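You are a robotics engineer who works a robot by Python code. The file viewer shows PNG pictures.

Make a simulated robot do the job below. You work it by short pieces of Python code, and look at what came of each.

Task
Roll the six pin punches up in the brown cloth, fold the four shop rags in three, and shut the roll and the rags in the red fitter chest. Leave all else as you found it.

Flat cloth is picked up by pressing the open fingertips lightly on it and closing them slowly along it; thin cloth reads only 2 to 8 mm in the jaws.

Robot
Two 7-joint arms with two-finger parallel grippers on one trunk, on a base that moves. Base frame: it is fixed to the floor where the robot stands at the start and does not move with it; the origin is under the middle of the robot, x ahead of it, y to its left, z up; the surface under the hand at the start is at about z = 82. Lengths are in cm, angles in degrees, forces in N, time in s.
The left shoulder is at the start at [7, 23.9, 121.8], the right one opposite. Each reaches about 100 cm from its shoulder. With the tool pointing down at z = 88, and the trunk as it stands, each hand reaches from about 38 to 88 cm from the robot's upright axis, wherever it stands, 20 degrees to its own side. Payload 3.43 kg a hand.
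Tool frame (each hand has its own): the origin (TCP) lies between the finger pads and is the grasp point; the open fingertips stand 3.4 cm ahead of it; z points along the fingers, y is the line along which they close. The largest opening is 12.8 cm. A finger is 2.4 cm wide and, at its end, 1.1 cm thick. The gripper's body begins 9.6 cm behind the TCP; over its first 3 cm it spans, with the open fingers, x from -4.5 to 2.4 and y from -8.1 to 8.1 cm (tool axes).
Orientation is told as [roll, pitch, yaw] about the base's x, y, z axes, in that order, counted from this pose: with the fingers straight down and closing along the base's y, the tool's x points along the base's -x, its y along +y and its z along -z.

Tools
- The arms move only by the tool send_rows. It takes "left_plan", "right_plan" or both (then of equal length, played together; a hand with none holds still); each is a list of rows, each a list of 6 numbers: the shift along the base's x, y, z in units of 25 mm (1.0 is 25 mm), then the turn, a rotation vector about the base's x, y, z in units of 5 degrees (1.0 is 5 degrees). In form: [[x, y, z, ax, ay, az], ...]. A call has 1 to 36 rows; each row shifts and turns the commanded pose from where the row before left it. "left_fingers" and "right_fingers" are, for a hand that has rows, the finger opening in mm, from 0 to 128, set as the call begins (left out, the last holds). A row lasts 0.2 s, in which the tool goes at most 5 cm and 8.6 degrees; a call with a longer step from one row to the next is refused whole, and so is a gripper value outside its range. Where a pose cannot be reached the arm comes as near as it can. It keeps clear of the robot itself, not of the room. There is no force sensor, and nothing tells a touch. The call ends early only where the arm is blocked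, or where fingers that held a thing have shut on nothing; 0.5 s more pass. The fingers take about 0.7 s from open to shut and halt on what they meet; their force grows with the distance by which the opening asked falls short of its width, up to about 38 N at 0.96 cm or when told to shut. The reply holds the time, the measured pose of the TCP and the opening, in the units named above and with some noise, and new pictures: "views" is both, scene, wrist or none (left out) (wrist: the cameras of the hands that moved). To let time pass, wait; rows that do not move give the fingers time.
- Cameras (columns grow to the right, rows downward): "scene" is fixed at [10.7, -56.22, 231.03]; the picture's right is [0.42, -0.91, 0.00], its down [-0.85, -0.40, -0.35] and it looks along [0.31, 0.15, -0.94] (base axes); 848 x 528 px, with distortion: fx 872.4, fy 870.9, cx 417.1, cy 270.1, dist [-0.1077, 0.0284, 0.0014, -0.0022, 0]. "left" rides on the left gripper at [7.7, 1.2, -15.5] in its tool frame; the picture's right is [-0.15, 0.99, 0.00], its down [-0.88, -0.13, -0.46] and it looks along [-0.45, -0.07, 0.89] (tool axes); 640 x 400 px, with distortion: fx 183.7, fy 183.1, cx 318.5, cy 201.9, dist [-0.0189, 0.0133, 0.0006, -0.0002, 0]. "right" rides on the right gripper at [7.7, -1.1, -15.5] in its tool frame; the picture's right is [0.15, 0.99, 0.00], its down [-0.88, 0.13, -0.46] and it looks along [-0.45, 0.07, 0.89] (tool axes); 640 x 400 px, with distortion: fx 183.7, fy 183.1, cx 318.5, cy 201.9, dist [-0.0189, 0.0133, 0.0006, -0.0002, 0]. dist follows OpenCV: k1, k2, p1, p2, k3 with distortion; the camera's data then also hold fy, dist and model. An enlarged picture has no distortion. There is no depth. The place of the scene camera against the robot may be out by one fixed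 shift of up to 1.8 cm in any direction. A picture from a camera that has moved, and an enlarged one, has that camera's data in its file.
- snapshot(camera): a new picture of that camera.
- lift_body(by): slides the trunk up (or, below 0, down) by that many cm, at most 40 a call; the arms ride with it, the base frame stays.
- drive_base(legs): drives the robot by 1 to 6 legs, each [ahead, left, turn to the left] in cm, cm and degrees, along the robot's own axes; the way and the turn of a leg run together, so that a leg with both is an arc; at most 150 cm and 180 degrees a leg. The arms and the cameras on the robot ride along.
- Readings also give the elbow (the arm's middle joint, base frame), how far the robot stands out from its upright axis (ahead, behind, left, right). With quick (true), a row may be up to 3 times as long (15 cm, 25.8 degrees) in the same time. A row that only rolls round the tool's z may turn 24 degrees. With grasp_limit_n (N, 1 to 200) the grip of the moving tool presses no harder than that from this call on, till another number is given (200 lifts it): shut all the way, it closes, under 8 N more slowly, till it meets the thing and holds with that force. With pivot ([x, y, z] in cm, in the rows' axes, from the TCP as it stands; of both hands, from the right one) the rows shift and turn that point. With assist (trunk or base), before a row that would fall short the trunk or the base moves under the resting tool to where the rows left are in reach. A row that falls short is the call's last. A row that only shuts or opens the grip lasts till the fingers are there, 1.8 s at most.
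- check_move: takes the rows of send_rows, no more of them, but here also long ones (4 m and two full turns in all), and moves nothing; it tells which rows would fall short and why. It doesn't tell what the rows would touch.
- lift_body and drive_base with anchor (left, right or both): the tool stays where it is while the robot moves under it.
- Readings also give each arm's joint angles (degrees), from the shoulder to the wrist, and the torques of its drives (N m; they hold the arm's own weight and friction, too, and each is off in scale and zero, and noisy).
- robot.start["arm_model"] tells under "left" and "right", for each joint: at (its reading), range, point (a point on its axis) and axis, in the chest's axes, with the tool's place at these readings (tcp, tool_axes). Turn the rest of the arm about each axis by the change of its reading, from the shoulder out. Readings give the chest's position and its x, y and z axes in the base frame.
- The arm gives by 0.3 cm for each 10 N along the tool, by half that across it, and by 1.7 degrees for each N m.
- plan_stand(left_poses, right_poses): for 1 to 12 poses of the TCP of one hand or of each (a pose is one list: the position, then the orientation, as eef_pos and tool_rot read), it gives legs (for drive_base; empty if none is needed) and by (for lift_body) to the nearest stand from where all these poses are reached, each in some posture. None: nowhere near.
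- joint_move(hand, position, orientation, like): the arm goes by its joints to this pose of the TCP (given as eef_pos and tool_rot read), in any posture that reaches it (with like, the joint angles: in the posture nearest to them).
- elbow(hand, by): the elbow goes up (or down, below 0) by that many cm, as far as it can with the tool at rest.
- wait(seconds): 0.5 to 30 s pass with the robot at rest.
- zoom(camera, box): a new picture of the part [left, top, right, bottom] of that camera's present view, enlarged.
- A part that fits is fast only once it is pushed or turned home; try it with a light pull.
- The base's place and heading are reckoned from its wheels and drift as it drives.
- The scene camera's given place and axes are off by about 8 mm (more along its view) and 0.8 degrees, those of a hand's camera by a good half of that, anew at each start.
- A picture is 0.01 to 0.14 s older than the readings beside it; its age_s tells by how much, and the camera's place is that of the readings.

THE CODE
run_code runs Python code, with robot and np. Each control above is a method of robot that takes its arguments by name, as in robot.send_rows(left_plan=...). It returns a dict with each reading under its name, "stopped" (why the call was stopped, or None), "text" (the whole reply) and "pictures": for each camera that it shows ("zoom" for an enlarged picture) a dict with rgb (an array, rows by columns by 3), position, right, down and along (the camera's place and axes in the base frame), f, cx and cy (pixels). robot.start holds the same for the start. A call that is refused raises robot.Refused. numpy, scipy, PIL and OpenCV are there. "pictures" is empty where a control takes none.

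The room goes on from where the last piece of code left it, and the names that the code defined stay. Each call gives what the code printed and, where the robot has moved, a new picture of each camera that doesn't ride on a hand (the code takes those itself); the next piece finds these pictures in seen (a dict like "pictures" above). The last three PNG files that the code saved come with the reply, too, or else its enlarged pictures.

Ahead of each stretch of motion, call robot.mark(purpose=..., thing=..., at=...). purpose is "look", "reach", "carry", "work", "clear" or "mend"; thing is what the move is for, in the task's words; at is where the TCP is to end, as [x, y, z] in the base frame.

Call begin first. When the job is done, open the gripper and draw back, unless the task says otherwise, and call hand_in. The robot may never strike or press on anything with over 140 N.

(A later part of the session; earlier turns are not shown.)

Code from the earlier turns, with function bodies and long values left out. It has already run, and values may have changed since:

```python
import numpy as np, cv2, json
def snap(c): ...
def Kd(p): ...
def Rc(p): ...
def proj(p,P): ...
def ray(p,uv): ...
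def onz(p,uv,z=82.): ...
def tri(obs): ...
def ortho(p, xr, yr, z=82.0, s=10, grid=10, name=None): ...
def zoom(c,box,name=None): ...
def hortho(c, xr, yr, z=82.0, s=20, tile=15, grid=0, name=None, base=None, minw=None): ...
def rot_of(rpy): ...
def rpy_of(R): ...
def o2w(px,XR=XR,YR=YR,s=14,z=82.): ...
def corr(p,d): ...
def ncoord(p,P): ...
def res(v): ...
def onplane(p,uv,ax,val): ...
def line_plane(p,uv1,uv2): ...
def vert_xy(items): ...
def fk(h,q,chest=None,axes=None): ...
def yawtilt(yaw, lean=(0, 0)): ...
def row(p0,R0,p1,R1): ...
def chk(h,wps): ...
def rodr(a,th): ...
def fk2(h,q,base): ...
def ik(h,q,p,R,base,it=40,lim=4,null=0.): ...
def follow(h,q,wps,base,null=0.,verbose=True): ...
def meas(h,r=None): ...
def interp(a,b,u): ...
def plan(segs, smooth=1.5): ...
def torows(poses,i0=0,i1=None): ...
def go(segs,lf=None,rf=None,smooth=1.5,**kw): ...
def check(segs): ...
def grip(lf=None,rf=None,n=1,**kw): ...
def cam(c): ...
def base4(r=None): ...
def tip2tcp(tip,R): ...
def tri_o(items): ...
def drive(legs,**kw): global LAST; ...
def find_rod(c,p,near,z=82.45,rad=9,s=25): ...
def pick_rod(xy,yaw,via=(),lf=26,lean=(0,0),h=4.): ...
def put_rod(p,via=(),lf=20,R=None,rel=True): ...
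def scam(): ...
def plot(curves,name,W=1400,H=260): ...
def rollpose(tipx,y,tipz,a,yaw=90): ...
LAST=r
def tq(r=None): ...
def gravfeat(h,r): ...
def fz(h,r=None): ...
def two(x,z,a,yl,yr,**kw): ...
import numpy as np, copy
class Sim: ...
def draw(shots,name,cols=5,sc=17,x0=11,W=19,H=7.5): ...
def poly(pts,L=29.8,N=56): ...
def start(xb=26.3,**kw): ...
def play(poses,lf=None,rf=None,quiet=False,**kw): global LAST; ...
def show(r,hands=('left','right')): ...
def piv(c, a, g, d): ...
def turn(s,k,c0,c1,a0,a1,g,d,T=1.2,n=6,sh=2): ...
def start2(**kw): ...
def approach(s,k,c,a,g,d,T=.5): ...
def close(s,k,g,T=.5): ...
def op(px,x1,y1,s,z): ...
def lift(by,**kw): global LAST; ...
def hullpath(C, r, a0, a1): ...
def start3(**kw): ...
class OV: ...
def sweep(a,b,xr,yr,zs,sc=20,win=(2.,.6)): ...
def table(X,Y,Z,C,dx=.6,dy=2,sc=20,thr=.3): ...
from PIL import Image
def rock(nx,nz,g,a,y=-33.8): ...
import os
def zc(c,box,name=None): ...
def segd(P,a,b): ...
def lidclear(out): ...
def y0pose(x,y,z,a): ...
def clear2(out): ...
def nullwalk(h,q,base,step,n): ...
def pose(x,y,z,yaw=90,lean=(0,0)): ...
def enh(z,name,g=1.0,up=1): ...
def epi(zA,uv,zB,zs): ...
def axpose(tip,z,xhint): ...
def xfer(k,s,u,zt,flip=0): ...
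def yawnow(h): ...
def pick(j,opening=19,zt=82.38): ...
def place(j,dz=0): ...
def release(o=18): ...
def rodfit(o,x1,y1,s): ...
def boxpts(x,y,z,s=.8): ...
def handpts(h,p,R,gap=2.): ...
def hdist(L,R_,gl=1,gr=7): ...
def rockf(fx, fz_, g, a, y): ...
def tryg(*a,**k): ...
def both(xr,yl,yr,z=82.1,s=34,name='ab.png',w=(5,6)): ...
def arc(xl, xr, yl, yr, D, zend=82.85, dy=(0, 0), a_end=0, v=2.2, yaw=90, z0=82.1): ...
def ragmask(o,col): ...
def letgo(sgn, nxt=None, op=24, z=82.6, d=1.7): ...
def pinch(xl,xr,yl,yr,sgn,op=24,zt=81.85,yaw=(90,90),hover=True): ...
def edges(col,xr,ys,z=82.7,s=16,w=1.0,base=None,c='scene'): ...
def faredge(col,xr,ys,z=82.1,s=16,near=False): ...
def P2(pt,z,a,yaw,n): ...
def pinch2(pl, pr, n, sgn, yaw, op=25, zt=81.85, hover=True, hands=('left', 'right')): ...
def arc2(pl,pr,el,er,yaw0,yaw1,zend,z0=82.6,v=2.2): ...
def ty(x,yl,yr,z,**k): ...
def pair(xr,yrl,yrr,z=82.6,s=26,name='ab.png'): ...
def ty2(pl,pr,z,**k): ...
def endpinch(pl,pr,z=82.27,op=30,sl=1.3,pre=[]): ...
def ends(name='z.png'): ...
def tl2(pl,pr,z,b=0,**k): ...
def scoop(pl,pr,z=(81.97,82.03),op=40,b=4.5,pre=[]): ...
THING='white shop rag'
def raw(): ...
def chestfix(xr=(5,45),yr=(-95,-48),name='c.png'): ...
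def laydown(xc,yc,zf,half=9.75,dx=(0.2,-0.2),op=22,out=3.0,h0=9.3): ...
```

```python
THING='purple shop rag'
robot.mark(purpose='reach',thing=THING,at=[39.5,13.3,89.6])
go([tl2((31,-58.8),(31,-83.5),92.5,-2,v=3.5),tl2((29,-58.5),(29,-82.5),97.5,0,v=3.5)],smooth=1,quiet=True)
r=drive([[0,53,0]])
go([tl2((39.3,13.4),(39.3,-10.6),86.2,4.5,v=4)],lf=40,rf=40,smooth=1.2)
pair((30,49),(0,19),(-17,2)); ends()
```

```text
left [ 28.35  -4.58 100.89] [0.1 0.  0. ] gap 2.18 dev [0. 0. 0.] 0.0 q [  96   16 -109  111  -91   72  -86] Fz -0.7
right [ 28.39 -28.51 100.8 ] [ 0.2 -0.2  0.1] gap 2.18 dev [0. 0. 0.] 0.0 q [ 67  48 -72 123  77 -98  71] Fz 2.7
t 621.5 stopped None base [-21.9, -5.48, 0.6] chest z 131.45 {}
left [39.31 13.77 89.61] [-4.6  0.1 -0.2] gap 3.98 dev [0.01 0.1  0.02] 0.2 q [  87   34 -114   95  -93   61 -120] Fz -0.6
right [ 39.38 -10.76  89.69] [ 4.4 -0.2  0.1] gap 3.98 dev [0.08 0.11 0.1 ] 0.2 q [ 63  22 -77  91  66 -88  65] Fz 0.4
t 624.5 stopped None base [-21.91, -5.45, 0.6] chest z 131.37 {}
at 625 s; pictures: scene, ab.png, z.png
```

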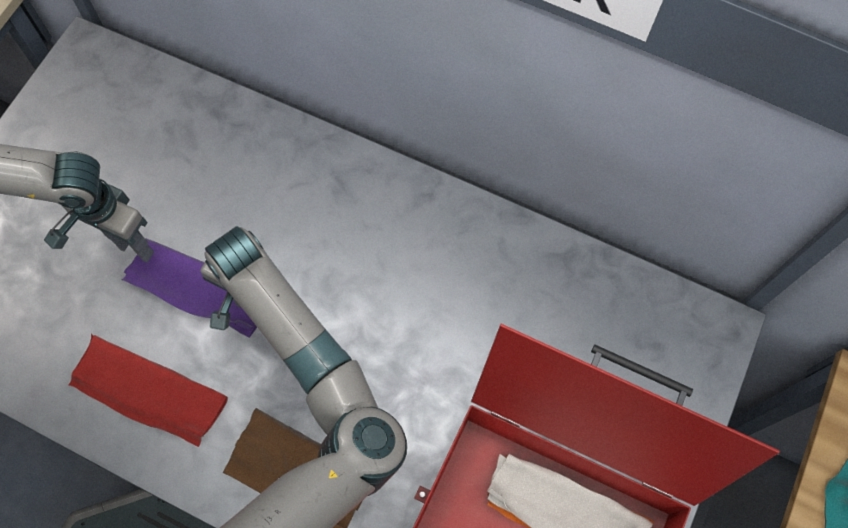

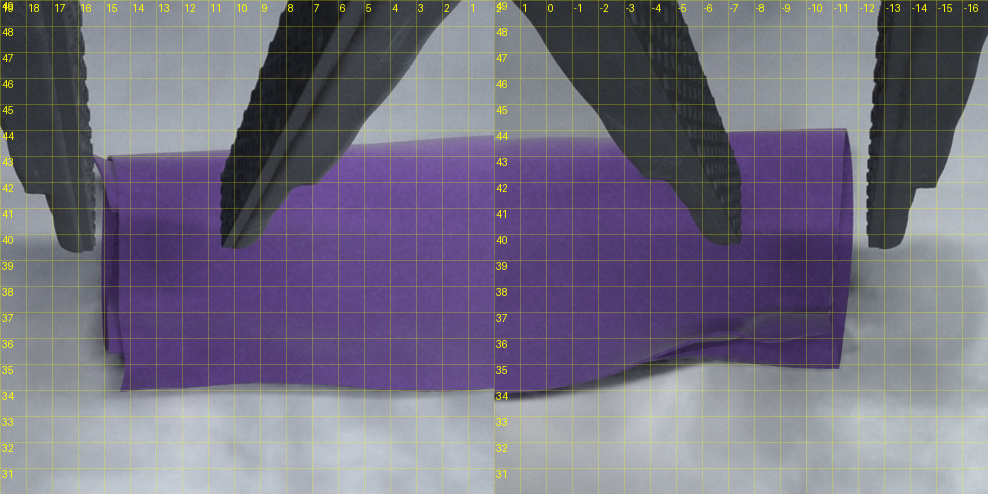

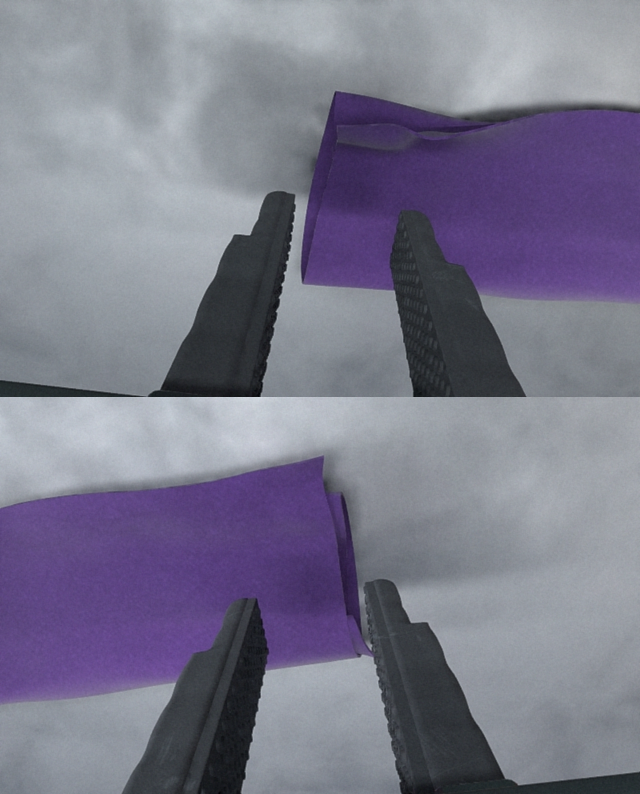

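```python
robot.mark(purpose='reach',thing=THING,at=[39.0,11.5,85.6])
PL,PR=scoop((39.0,13.5),(39.6,-10.15))
ends()
```

```text
Fz 3.1 4.7
Fz 0.8 4.4
gaps (1.91, 1.69) -> 0.5 0.41
at 629 s; pictures: scene, z.png
```

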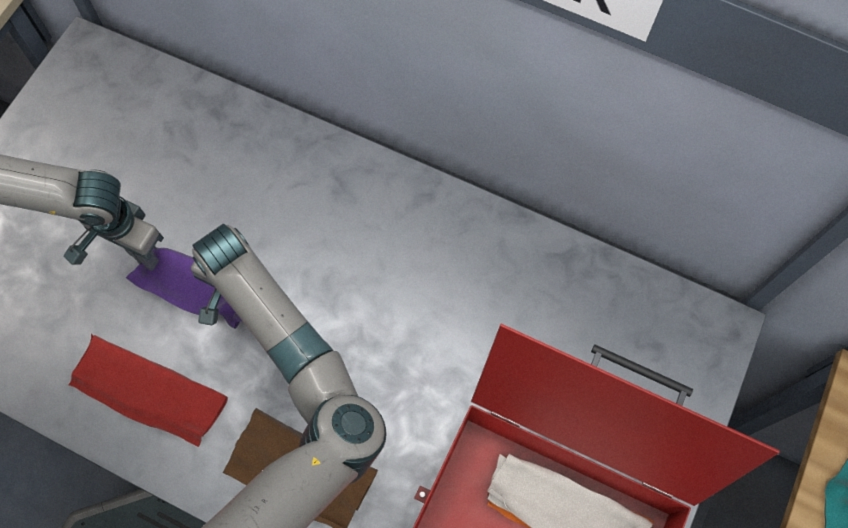

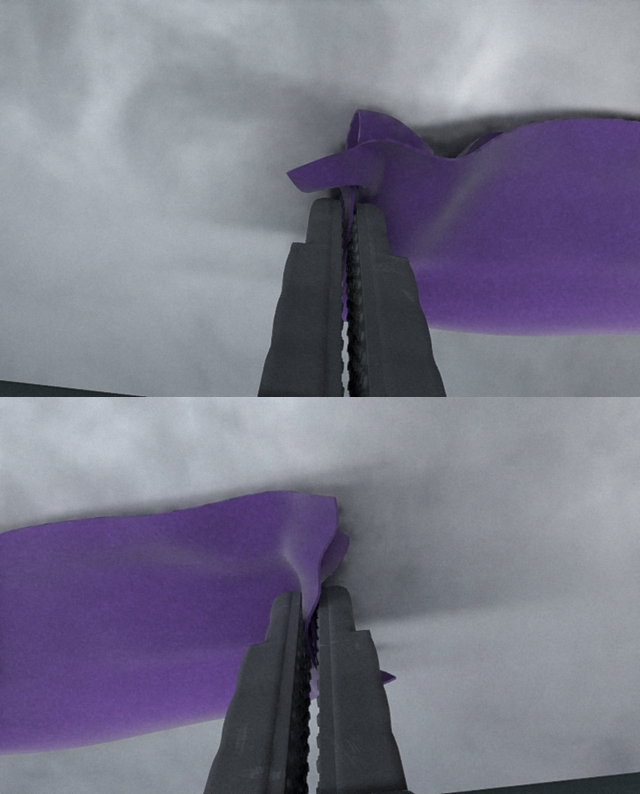

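```python
robot.mark(purpose='carry',thing=THING,at=[37,8,93.5])
r=tryg([tl2((38.9,11.1),(39.3,-7.8),85.5,2,v=2.0),tl2((37.0,8.3),(37.3,-10.3),90,2,v=2.5)],lf=0,rf=0,smooth=1,grasp_limit_n=18)
ends(); raw()
```

```text
left [36.98  8.51 93.39] [-2.2  0.   0. ] gap 0.54 dev [-0.02  0.09 -0.01] 0.2 q [  90   30 -112  101  -94   66 -109] Fz -1.5
right [ 37.37 -10.36  93.45] [2.  0.1 0.2] gap 0.38 dev [0.07 0.06 0.05] 0.2 q [ 65  22 -76  96  68 -94  70] Fz 0.1
t 630.4 stopped None base [-21.91, -5.45, 0.6] chest z 131.39 {}
at 630 s; pictures: scene, z.png, raw.png
```

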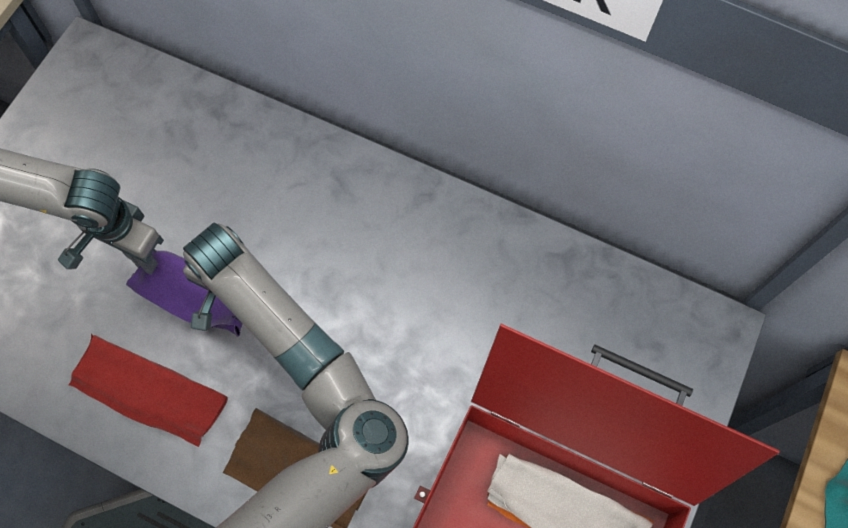

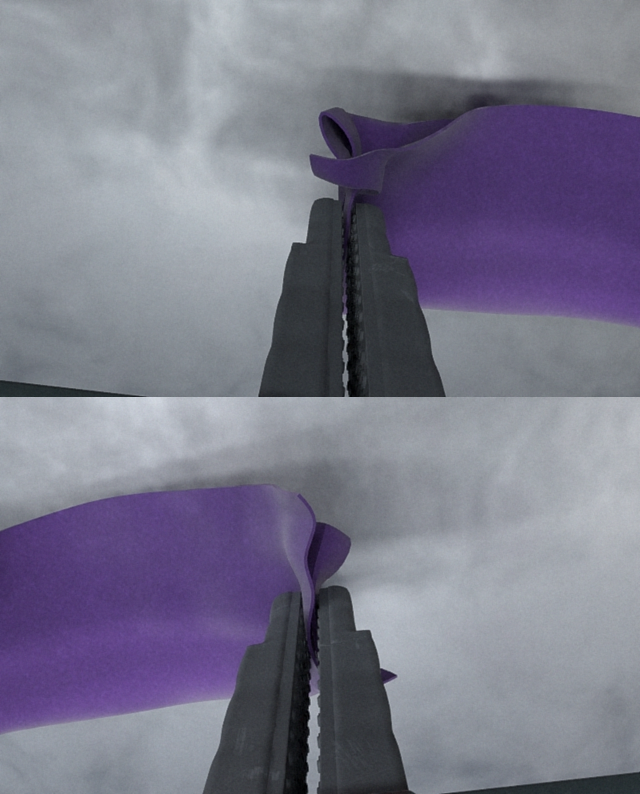

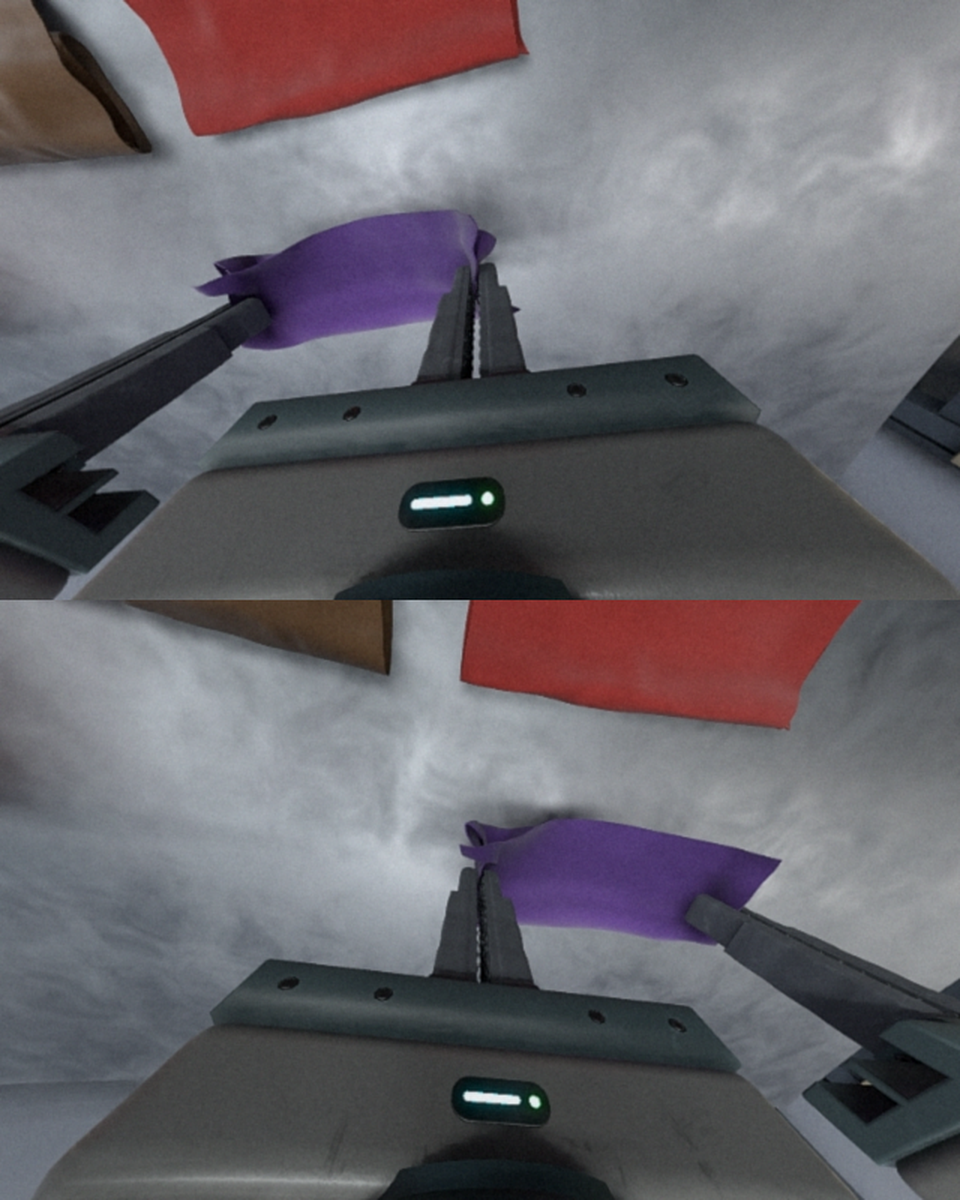

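```python
robot.mark(purpose='carry',thing=THING,at=[29.5,-62.3,105])
go([tl2((28.7,-8.2),(28.7,-26.8),101.5,2,v=4)],smooth=1.2,quiet=True)
r=drive([[0,-54.7,0]])
chestfix()
```

```text
left [ 28.87 -63.32 104.92] [-2.1 -0.1 -0.3] gap 0.54 dev [0. 0. 0.] 0.0 q [  99   13 -105  109  -86   73  -86] Fz 0.1
right [ 28.82 -82.19 104.89] [ 2.   0.1 -0.1] gap 0.38 dev [0. 0. 0.] 0.0 q [  69   47  -68  123   82 -101   73] Fz 0.7
t 636.9 stopped None base [-21.96, -60.38, 0.4] chest z 131.51 {}
at 637 s; pictures: scene, c.png
```

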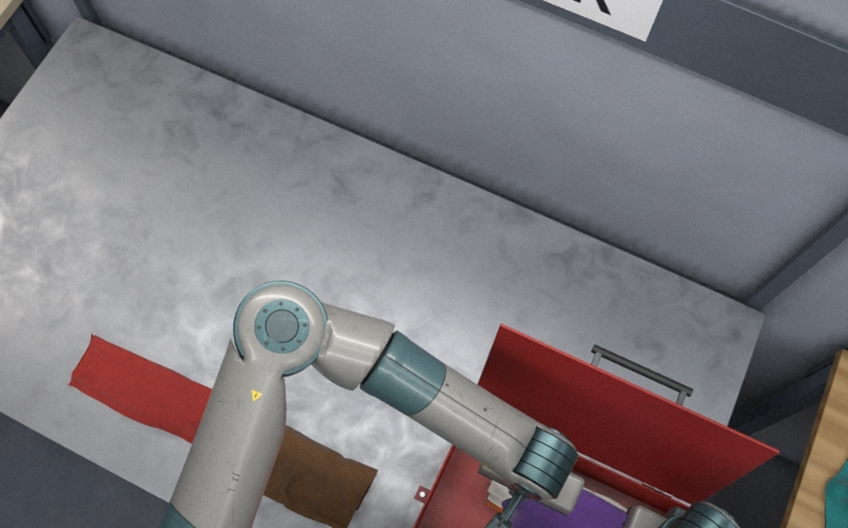

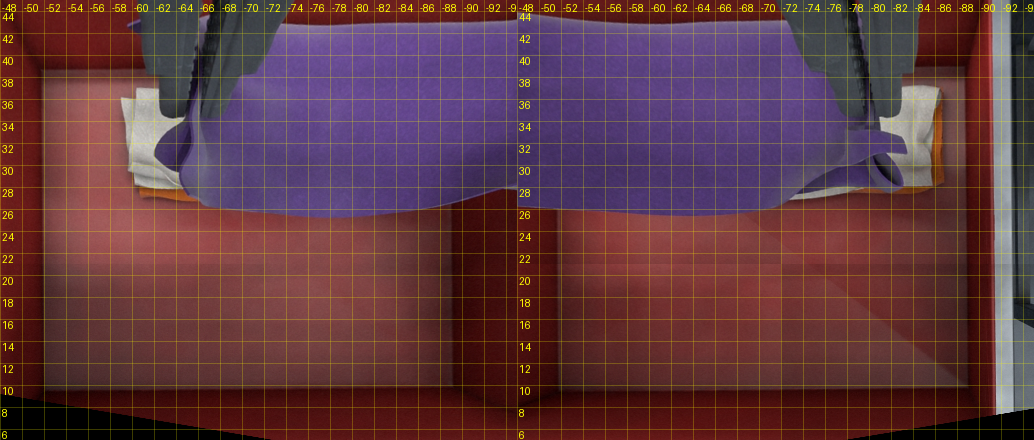

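```python
def laydown(xc,yc,zf,half=9.75,dx=(0.2,-0.2),op=22,out=3.0,h0=9.3,dzr=.2):
    S=lambda h,z,b,**k: tl2((xc+dx[0],yc+h),(xc+dx[1],yc-h),(z,z+dzr),b,**k)
    robot.mark(purpose='carry',thing=THING,at=[xc,yc+half,zf+3.8])
    r=tryg([S(h0,zf+11,2,v=3.5),S(h0+.2,zf+4.5,1,v=2.6),S(half,zf+.6,-1,v=1.4)],smooth=1,quiet=True)
    print('Fz',round(fz('left'),1),round(fz('right'),1),r['left_finger_gap'],r['right_finger_gap'])
    robot.mark(purpose='clear',thing=THING,at=[xc,yc+half+out,zf+9])
    go([S(half+.6,zf+.2,-3,n=2),S(half+.6+out,zf,-3,v=.9),S(half+.4+out,zf+5.5,-3,v=2)],lf=op,rf=op,smooth=.6,grasp_limit_n=18)
laydown(32.3,-71.5,83.5,half=10.2,dx=(0,0),out=2.5)
pair((22,42),(-74,-52),(-90,-68),z=83.8,s=22); ends()
```

```text
Fz 2.2 4.0 0.54 0.38
left [ 32.28 -58.49  92.4 ] [2.8 0.2 0. ] gap 2.18 dev [-0.02  0.09  0.  ] 0.3 q [  89   14 -113  101  -96   70  -92] Fz -1.0
right [ 32.31 -84.37  92.62] [-2.9  0.1  0. ] gap 2.18 dev [0.01 0.05 0.02] 0.1 q [ 61  45 -75 112  68 -95  64] Fz 0.7
t 641.9 stopped None base [-21.96, -60.38, 0.4] chest z 131.44 {}
at 642 s; pictures: scene, ab.png, z.png
```

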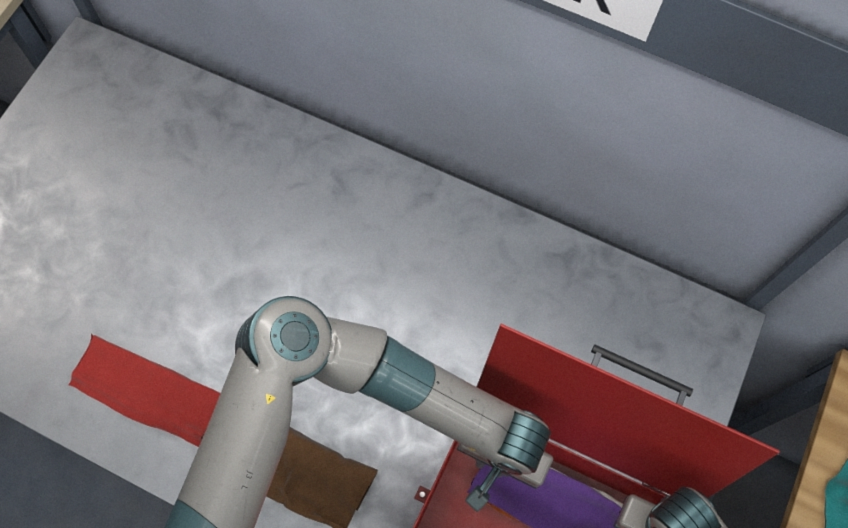

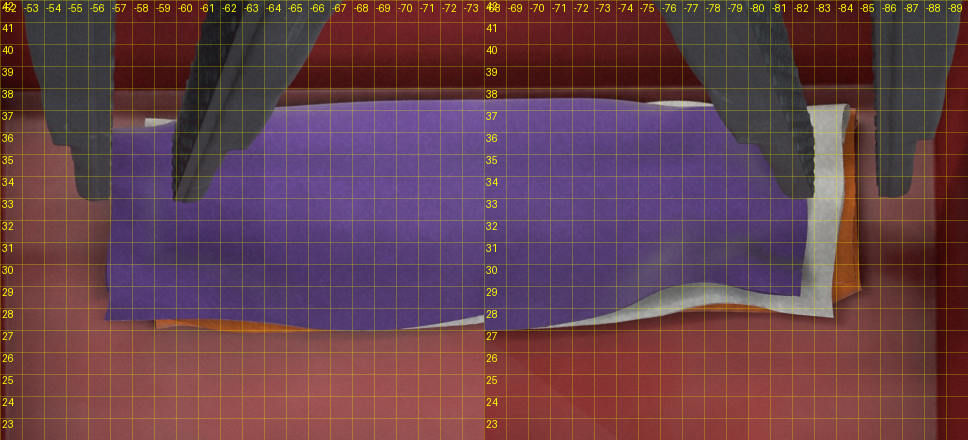

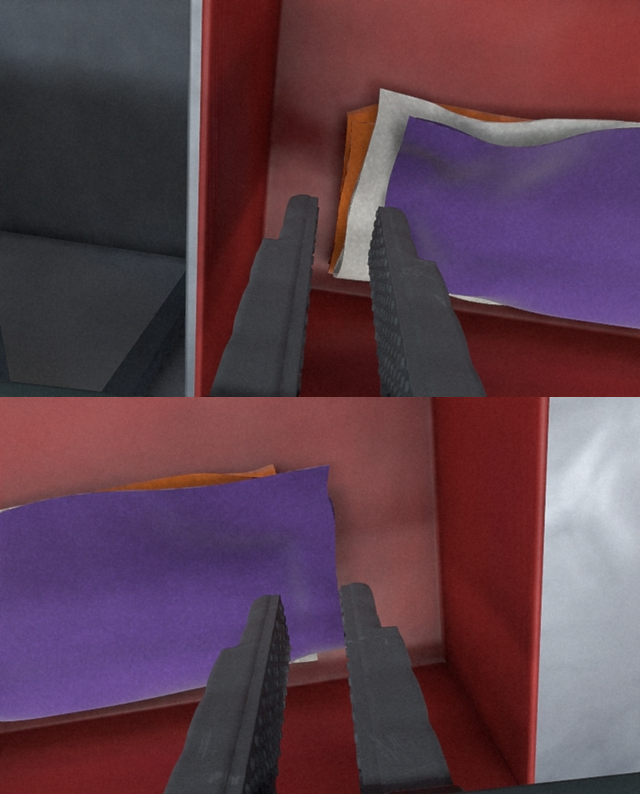

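```python
THING='red shop rag'
robot.mark(purpose='reach',thing=THING,at=[19,12,89.6])
go([tl2((31,-58.8),(31,-83.5),93,-2,v=3.5),tl2((27,-58.5),(27,-82.5),97.5,0,v=3.5)],smooth=1,quiet=True)
r=drive([[0,52.5,0]])
go([tl2((19.2,12.2),(19.2,-11.8),86.2,4.5,v=4)],lf=40,rf=40,smooth=1.2)
pair((10,29),(-1,18),(-19,0)); ends()
```

```text
left [ 26.24  -5.71 100.9 ] [-0.2  0.2  1. ] gap 2.18 dev [0. 0. 0.] 0.0 q [  96   18 -109  115  -92   72  -84] Fz 0.2
right [ 26.66 -29.73 100.89] [0.  0.1 1.1] gap 2.18 dev [0. 0. 0.] 0.0 q [  66   47  -71  125   77 -100   74] Fz 1.9
t 646.7 stopped None base [-22.29, -8.27, 1.1] chest z 131.5 {}
left [19.2  12.67 89.57] [-4.6  0.2  0.1] gap 3.98 dev [ 0.    0.2  -0.02] 0.2 q [  87   45 -122  130 -115   61  -90] Fz -2.2
right [ 19.23 -11.9   89.58] [4.2 0.1 0. ] gap 3.98 dev [ 0.03  0.17 -0.01] 0.3 q [ 54  26 -80 124  58 -97  93] Fz 2.5
t 649.6 stopped None base [-22.3, -8.24, 1.1] chest z 131.47 {}
at 650 s; pictures: scene, ab.png, z.png
```

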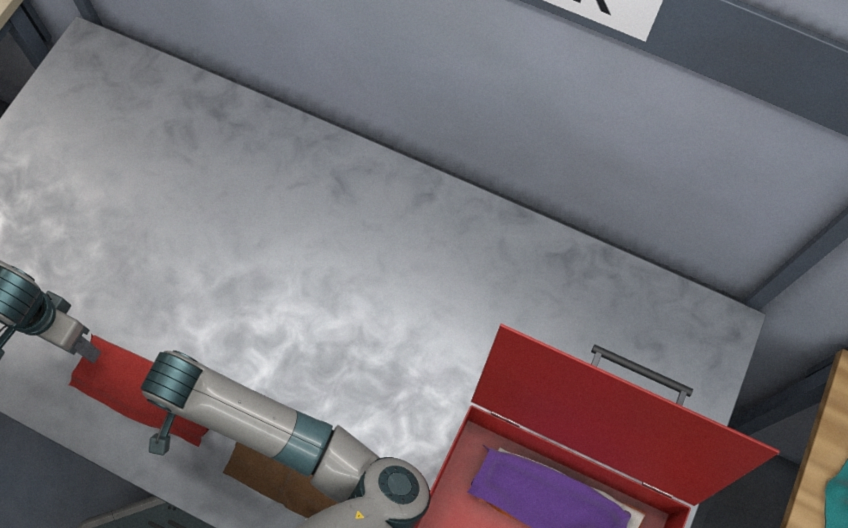

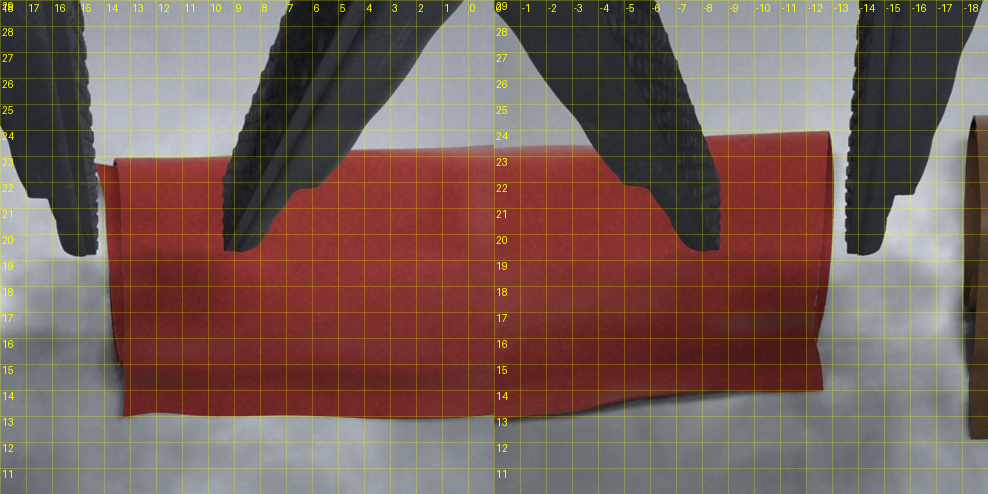

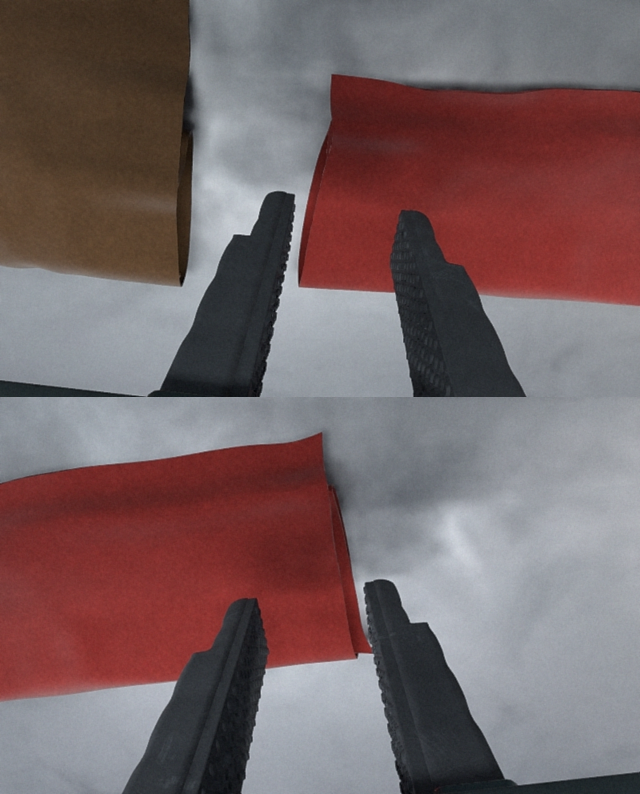

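```python
robot.mark(purpose='reach',thing=THING,at=[18.7,10.4,85.6])
PL,PR=scoop((18.7,12.3),(19.6,-11.5))
ends()
```

```text
Fz 5.5 7.9
Fz 2.8 6.7
gaps (1.91, 1.76) -> 0.47 1.12
at 654 s; pictures: scene, z.png
```

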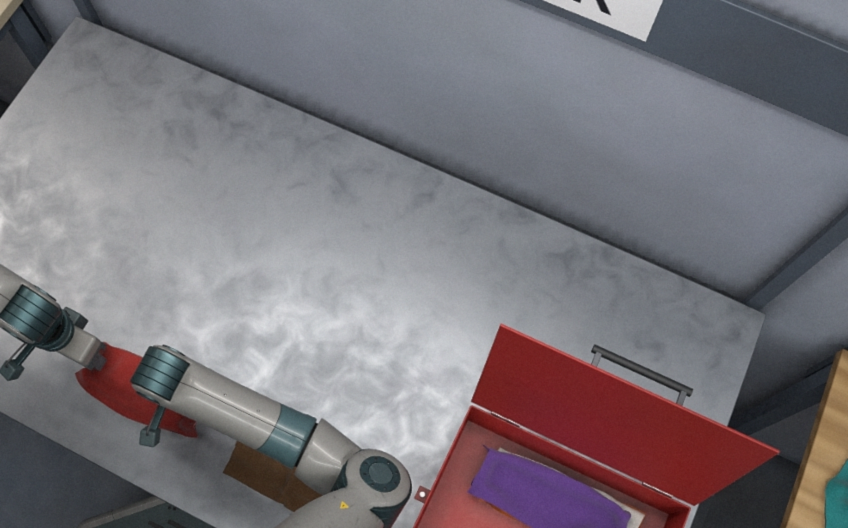

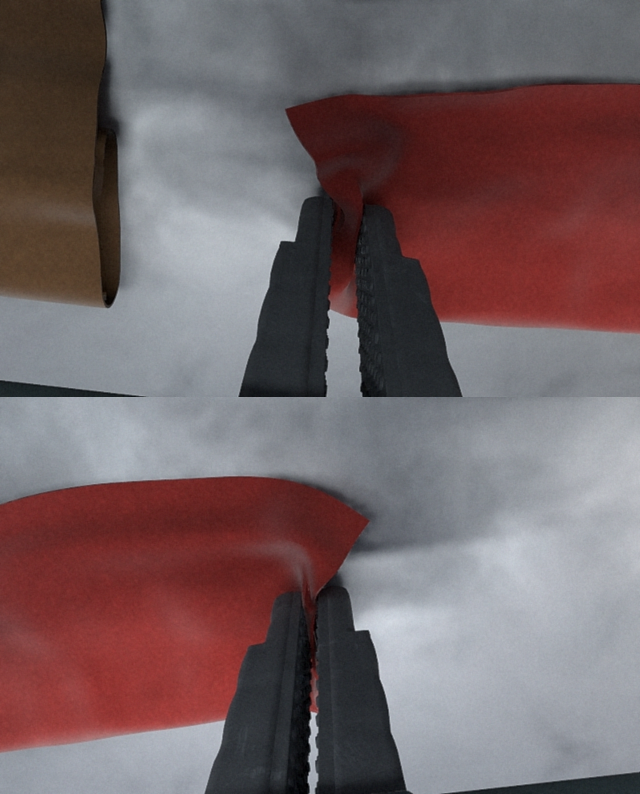

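```python
robot.mark(purpose='carry',thing=THING,at=[20.5,7,93.5])
r=tryg([tl2((19.0,9.9),(19.6,-9.1),85.5,2,v=2.0),tl2((20.5,7.2),(20.8,-11.4),90.5,2,v=2.5)],lf=0,rf=0,smooth=1,grasp_limit_n=18)
ends(); raw()
```

```text
left [20.5   7.55 93.88] [-2.2  0.2 -0.1] gap 0.49 dev [ 0.    0.23 -0.02] 0.3 q [  91   36 -118  130 -108   67  -85] Fz -1.4
right [ 20.86 -11.37  93.88] [1.8 0.1 0.1] gap 1.03 dev [ 0.06  0.15 -0.02] 0.2 q [ 61  24 -81 123  66 -99  96] Fz 1.8
t 655.4 stopped None base [-22.3, -8.24, 1.1] chest z 131.46 {}
at 656 s; pictures: scene, z.png, raw.png
```

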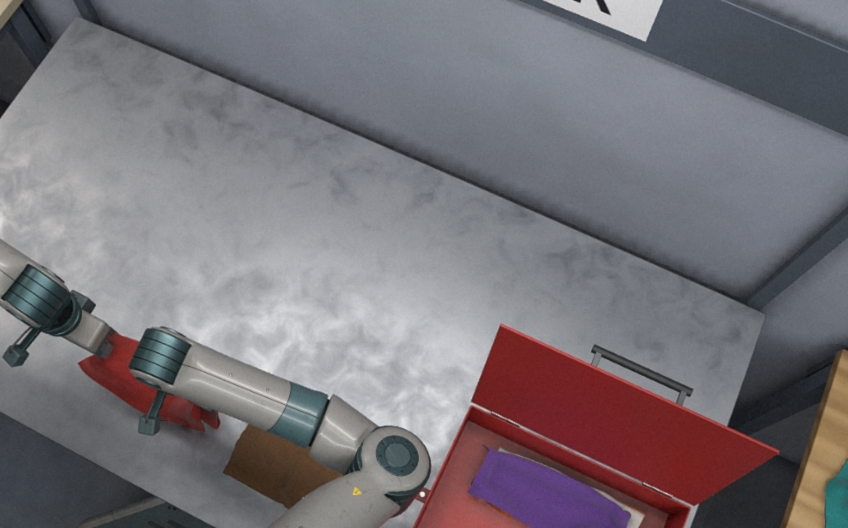

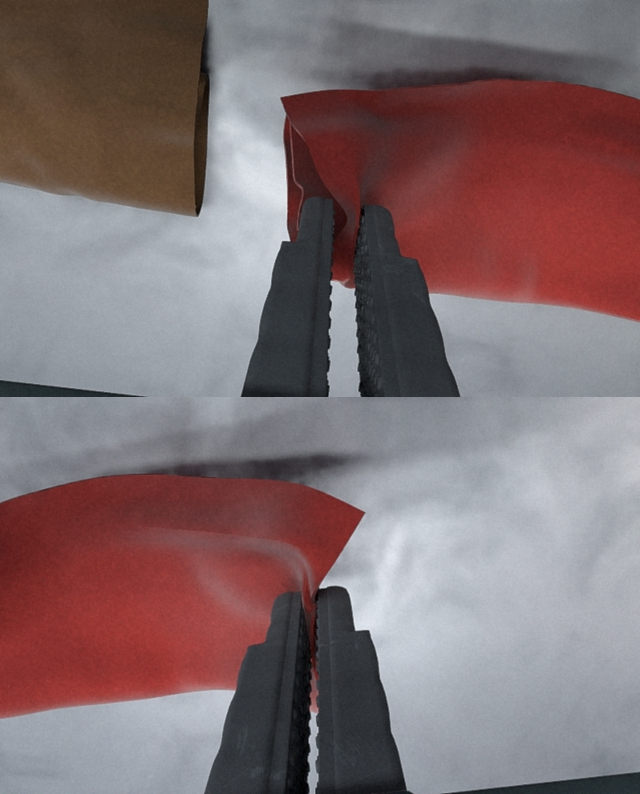

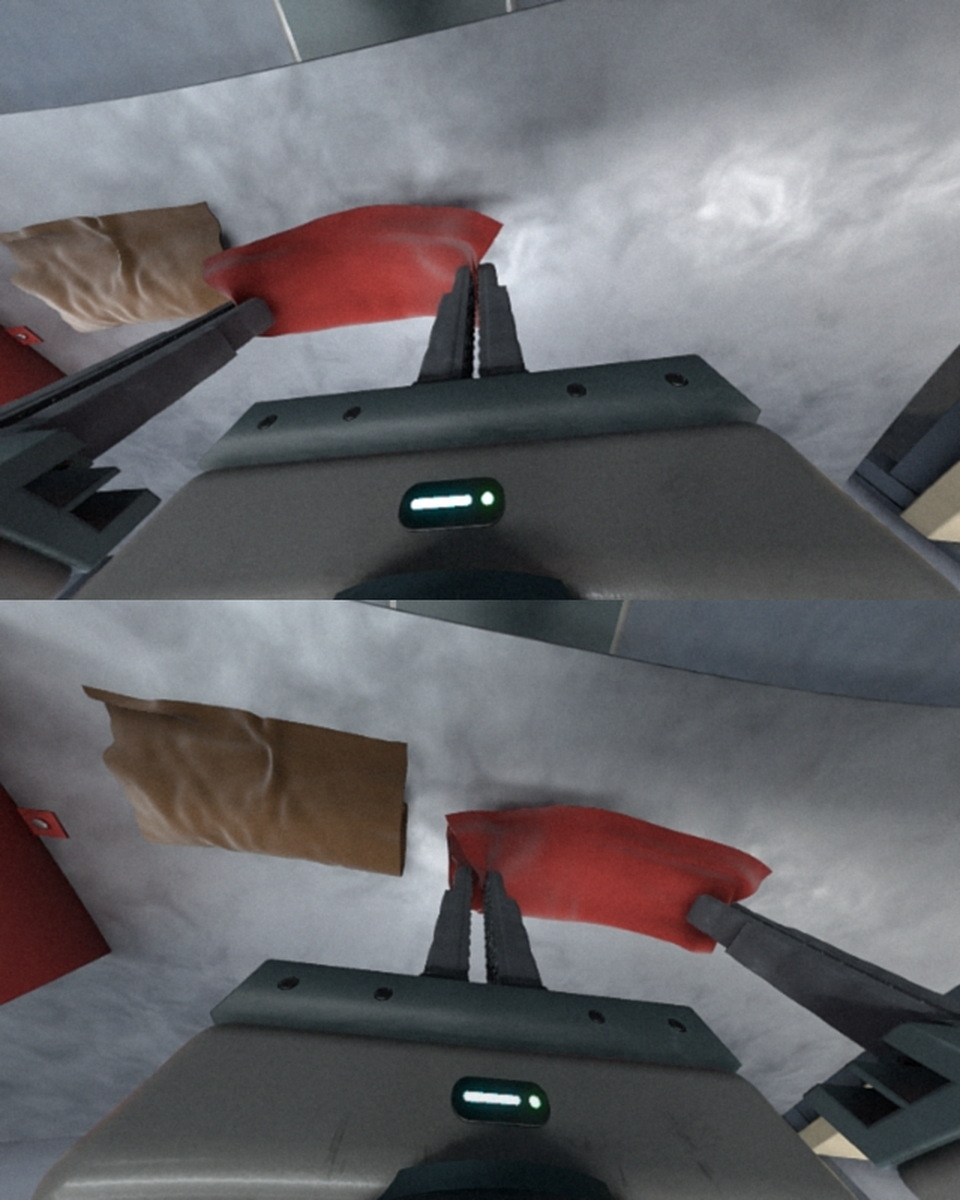

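```python
a=zc('scene',[110,365,252,453]); b=zc('right',[265,125,372,192]); c=zc('left',[110,130,250,230])
Image.fromarray(np.vstack([enh(cv2.resize(x['rgb'],(848,528))) for x in (a,b)])).save('z.png'); Image.fromarray(enh(c['rgb'])).save('z2.png')
```

```text
Traceback (most recent call last):
  File "code214", line 2, in <module>
    Image.fromarray(np.vstack([enh(cv2.resize(x['rgb'],(848,528))) for x in (a,b)])).save('z.png'); Image.fromarray(enh(c['rgb'])).save('z2.png')
                               ~~~^^^^^^^^^^^^^^^^^^^^^^^^^^^^^^^^
TypeError: enh() missing 1 required positional argument: 'name'
at 656 s; pictures: 2149_zoom.png, 2151_zoom.png, 2153_zoom.png
```

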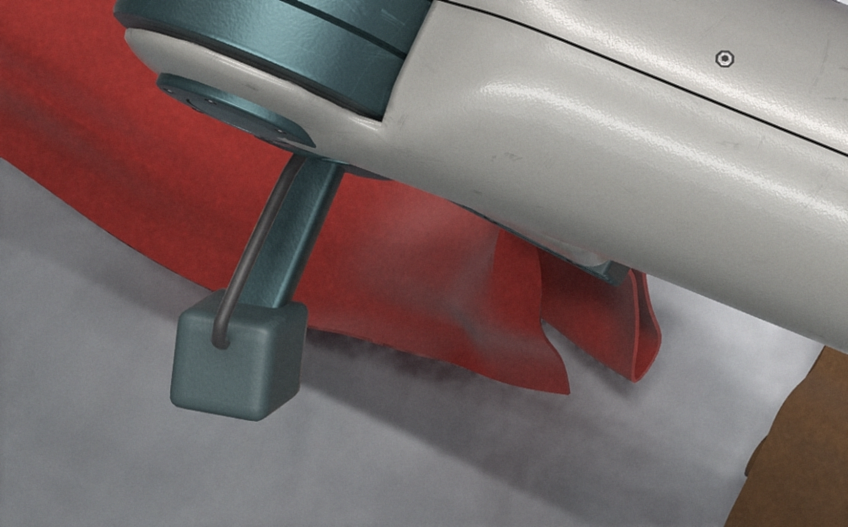

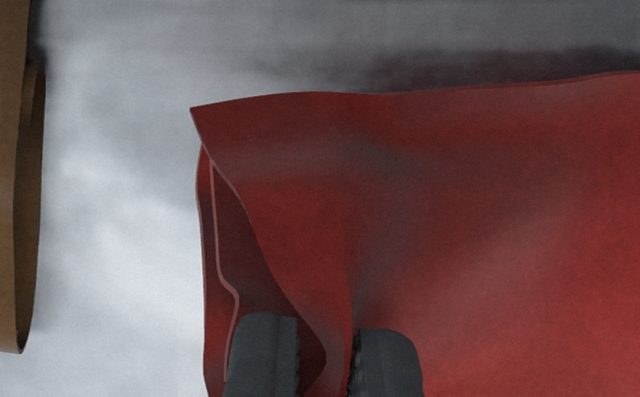

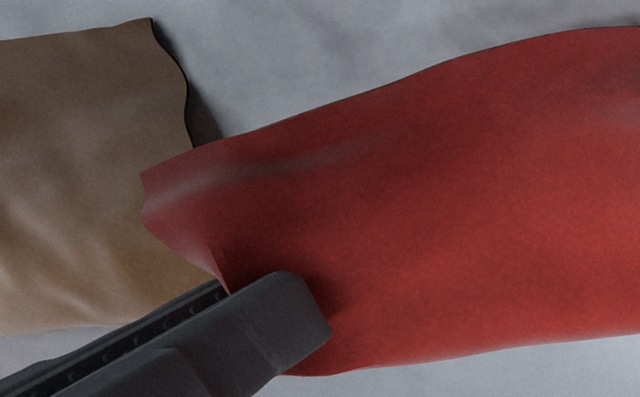

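```python
print('top flap corner',tri([(a,(568,393)),(b,(191,108))]))
for uv in ((203,146),(200,135),(205,155)): print('tube corner',tri([(a,(637,381)),(b,uv)]))
for z in (82.5,84,86,88,90): 
    P=onz(a,(637,381),z); print(z,np.round(P,1),np.round(proj(b,P)))
print(LAST['right_finger_gap'])
```

```text
top flap corner (array([ 17.28, -14.41,  85.04]), [array([-0.8,  4.6]), array([1.3, 6. ])])
tube corner (array([ 18.95, -14.38,  79.51]), [array([ 0.2, -3.3]), array([-1.2, -3.6])])
tube corner (array([ 18.82, -14.44,  79.47]), [array([-0.2,  1.7]), array([0.5, 1.8])])
tube corner (array([ 19.06, -14.35,  79.62]), [array([ 0.2, -7.4]), array([-2.7, -8. ])])
82.5 [[ 18.7 -15.3  82.5]] [[159. 150.]]
84 [[ 18.6 -15.7  84. ]] [[135. 157.]]
86 [[ 18.5 -16.2  86. ]] [[ 98. 167.]]
88 [[ 18.4 -16.8  88. ]] [[ 55. 179.]]
90 [[ 18.3 -17.3  90. ]] [[  3. 194.]]
1.03
at 656 s; pictures: none, as the robot has not moved
```

```python
robot.mark(purpose='mend',thing=THING,at=[19.6,-12,88.5])
def LR(pl,zl,bl,pr,zr,br,**k): return dict(left=pose(pl[0],pl[1],zl,0,(0,-bl)),right=pose(pr[0],pr[1],zr,0,(0,br)),**k)
r=tryg([LR((19.2,9.0),85.8,2,(19.9,-10.3),85.8,2,v=2.2),LR((18.8,10.0),82.75,2,(19.6,-10.0),82.9,0,v=1.4)],smooth=1,quiet=True)
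go([LR((18.8,10.0),82.6,2,(19.6,-10.6),82.65,-2,n=2),LR((18.8,10.0),82.6,2,(19.6,-12.4),82.5,-2,v=.9),LR((18.8,10.0),82.9,2,(19.6,-12.0),85.6,4.5,v=1.6)],rf=40,smooth=.6)
pair((10,29),(-1,18),(-19,0)); ends()
```

```text
left [18.85 10.31 86.29] [-2.2  0.2 -0.1] gap 0.49 dev [ 0.05  0.19 -0.01] 0.3 q [  83   39 -122  127 -118   64  -85] Fz -0.7
right [ 19.58 -12.13  89.  ] [4.2 0.1 0.1] gap 4.01 dev [-0.02  0.14  0.01] 0.3 q [ 57  27 -84 123  59 -93  94] Fz 1.4
t 659.4 stopped None base [-22.3, -8.24, 1.1] chest z 131.46 {}
at 659 s; pictures: scene, ab.png, z.png
```

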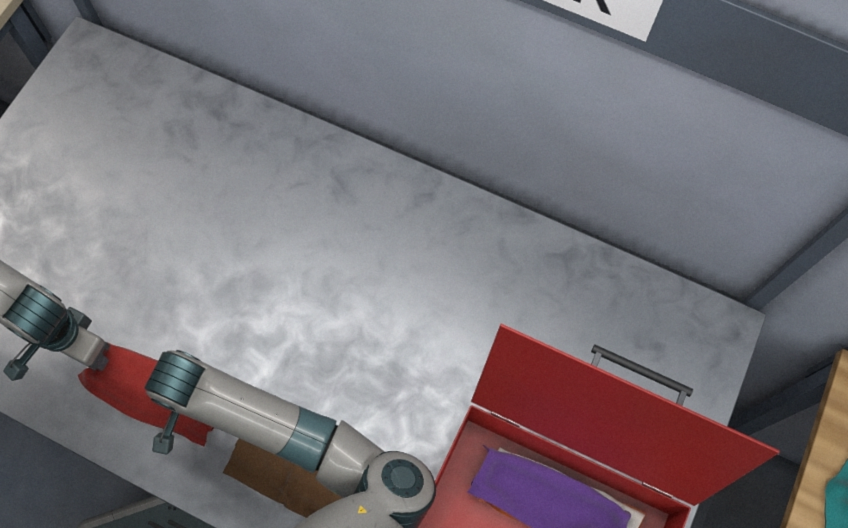

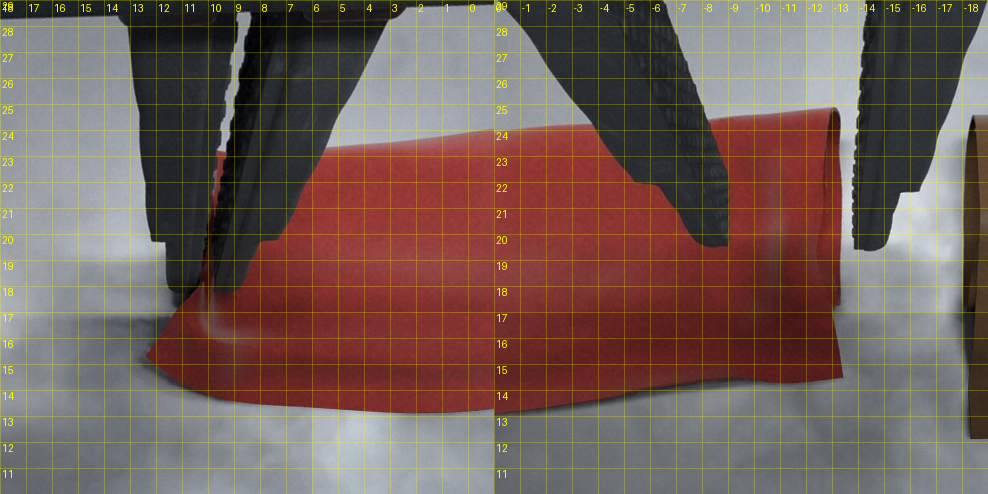

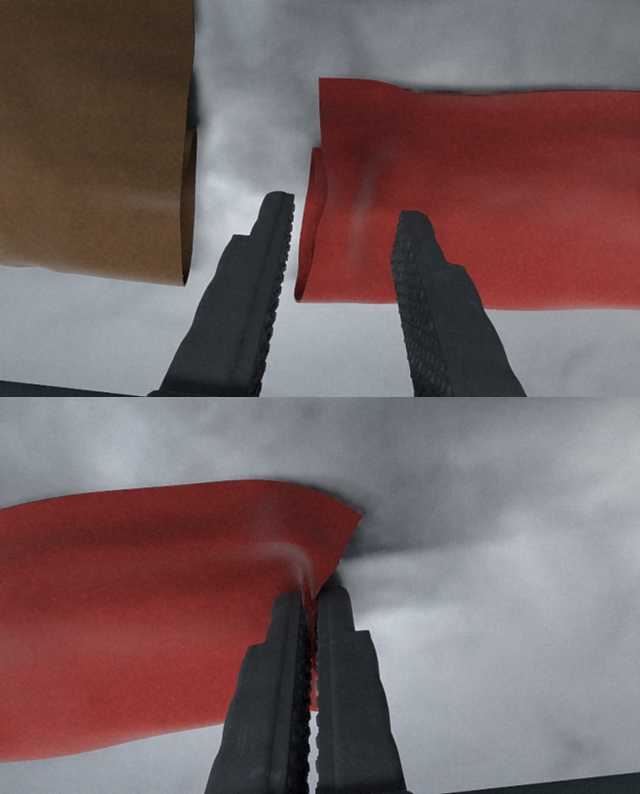

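```python
robot.mark(purpose='mend',thing=THING,at=[21,-9.8,85.6])
RP=lambda y,z,b,**k: dict(right=pose(21.0,y,z,0,(0,b)),**k)
go([RP(-11.85,83.6,4.5,v=2.5,n=2),RP(-11.85,81.97,4.5,v=1.2)],rf=40,smooth=.6,quiet=True); print(fz('right'))
r=go([RP(-10.25,82.05,4.5,n=4)],rf=0,smooth=.01,quiet=True,grasp_limit_n=12); print(r['right_finger_gap'],fz('right'))
a=zc('right',[200,110,420,247])
r=tryg([RP(-9.85,82.9,2.7,n=2)],smooth=.01,quiet=True); print(r['right_finger_gap'])
b=zc('right',[200,110,420,247]); Image.fromarray(np.vstack([a['rgb'],b['rgb']])).save('z.png')
```

```text
8.984901641518318
2.21 7.321087571718742
0.45
at 663 s; pictures: scene, z.png
```

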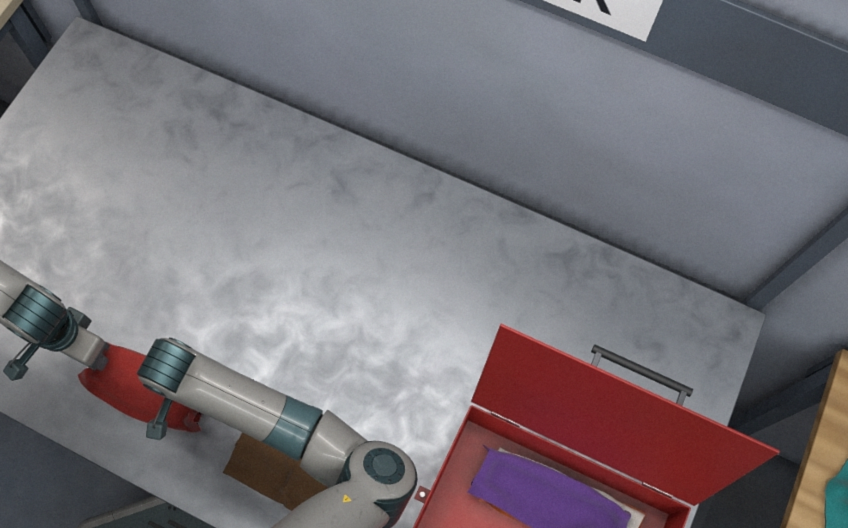

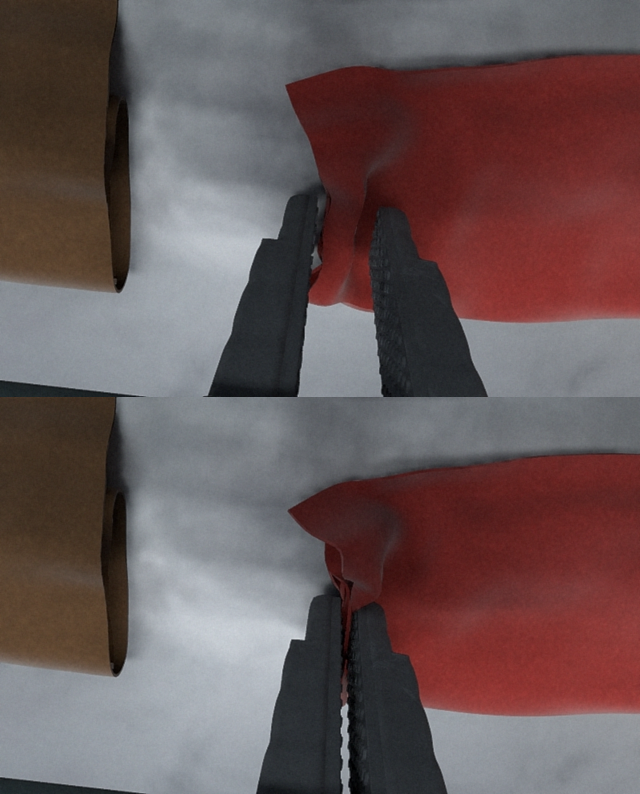

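```python
robot.mark(purpose='carry',thing=THING,at=[20.5,7,93.5])
r=tryg([tl2((19.2,9.6),(20.8,-9.3),85.5,2,v=2.0),tl2((20.5,7.2),(21.7,-11.4),90.5,2,v=2.5)],lf=0,rf=0,smooth=1,grasp_limit_n=18)
ends(); raw(); a=zc('scene',[60,315,260,440],'s.png')
```

```text
left [20.53  7.5  93.91] [-2.2  0.2 -0.1] gap 0.49 dev [0.03 0.18 0.01] 0.3 q [  91   36 -117  130 -108   67  -85] Fz -1.2
right [ 21.7  -11.34  93.86] [1.7 0.2 0.1] gap 0.41 dev [ 0.    0.18 -0.04] 0.4 q [  61   24  -80  122   66 -100   94] Fz 2.4
t 665.0 stopped None base [-22.3, -8.24, 1.1] chest z 131.53 {}
at 665 s; pictures: scene, z.png, raw.png, s.png
```

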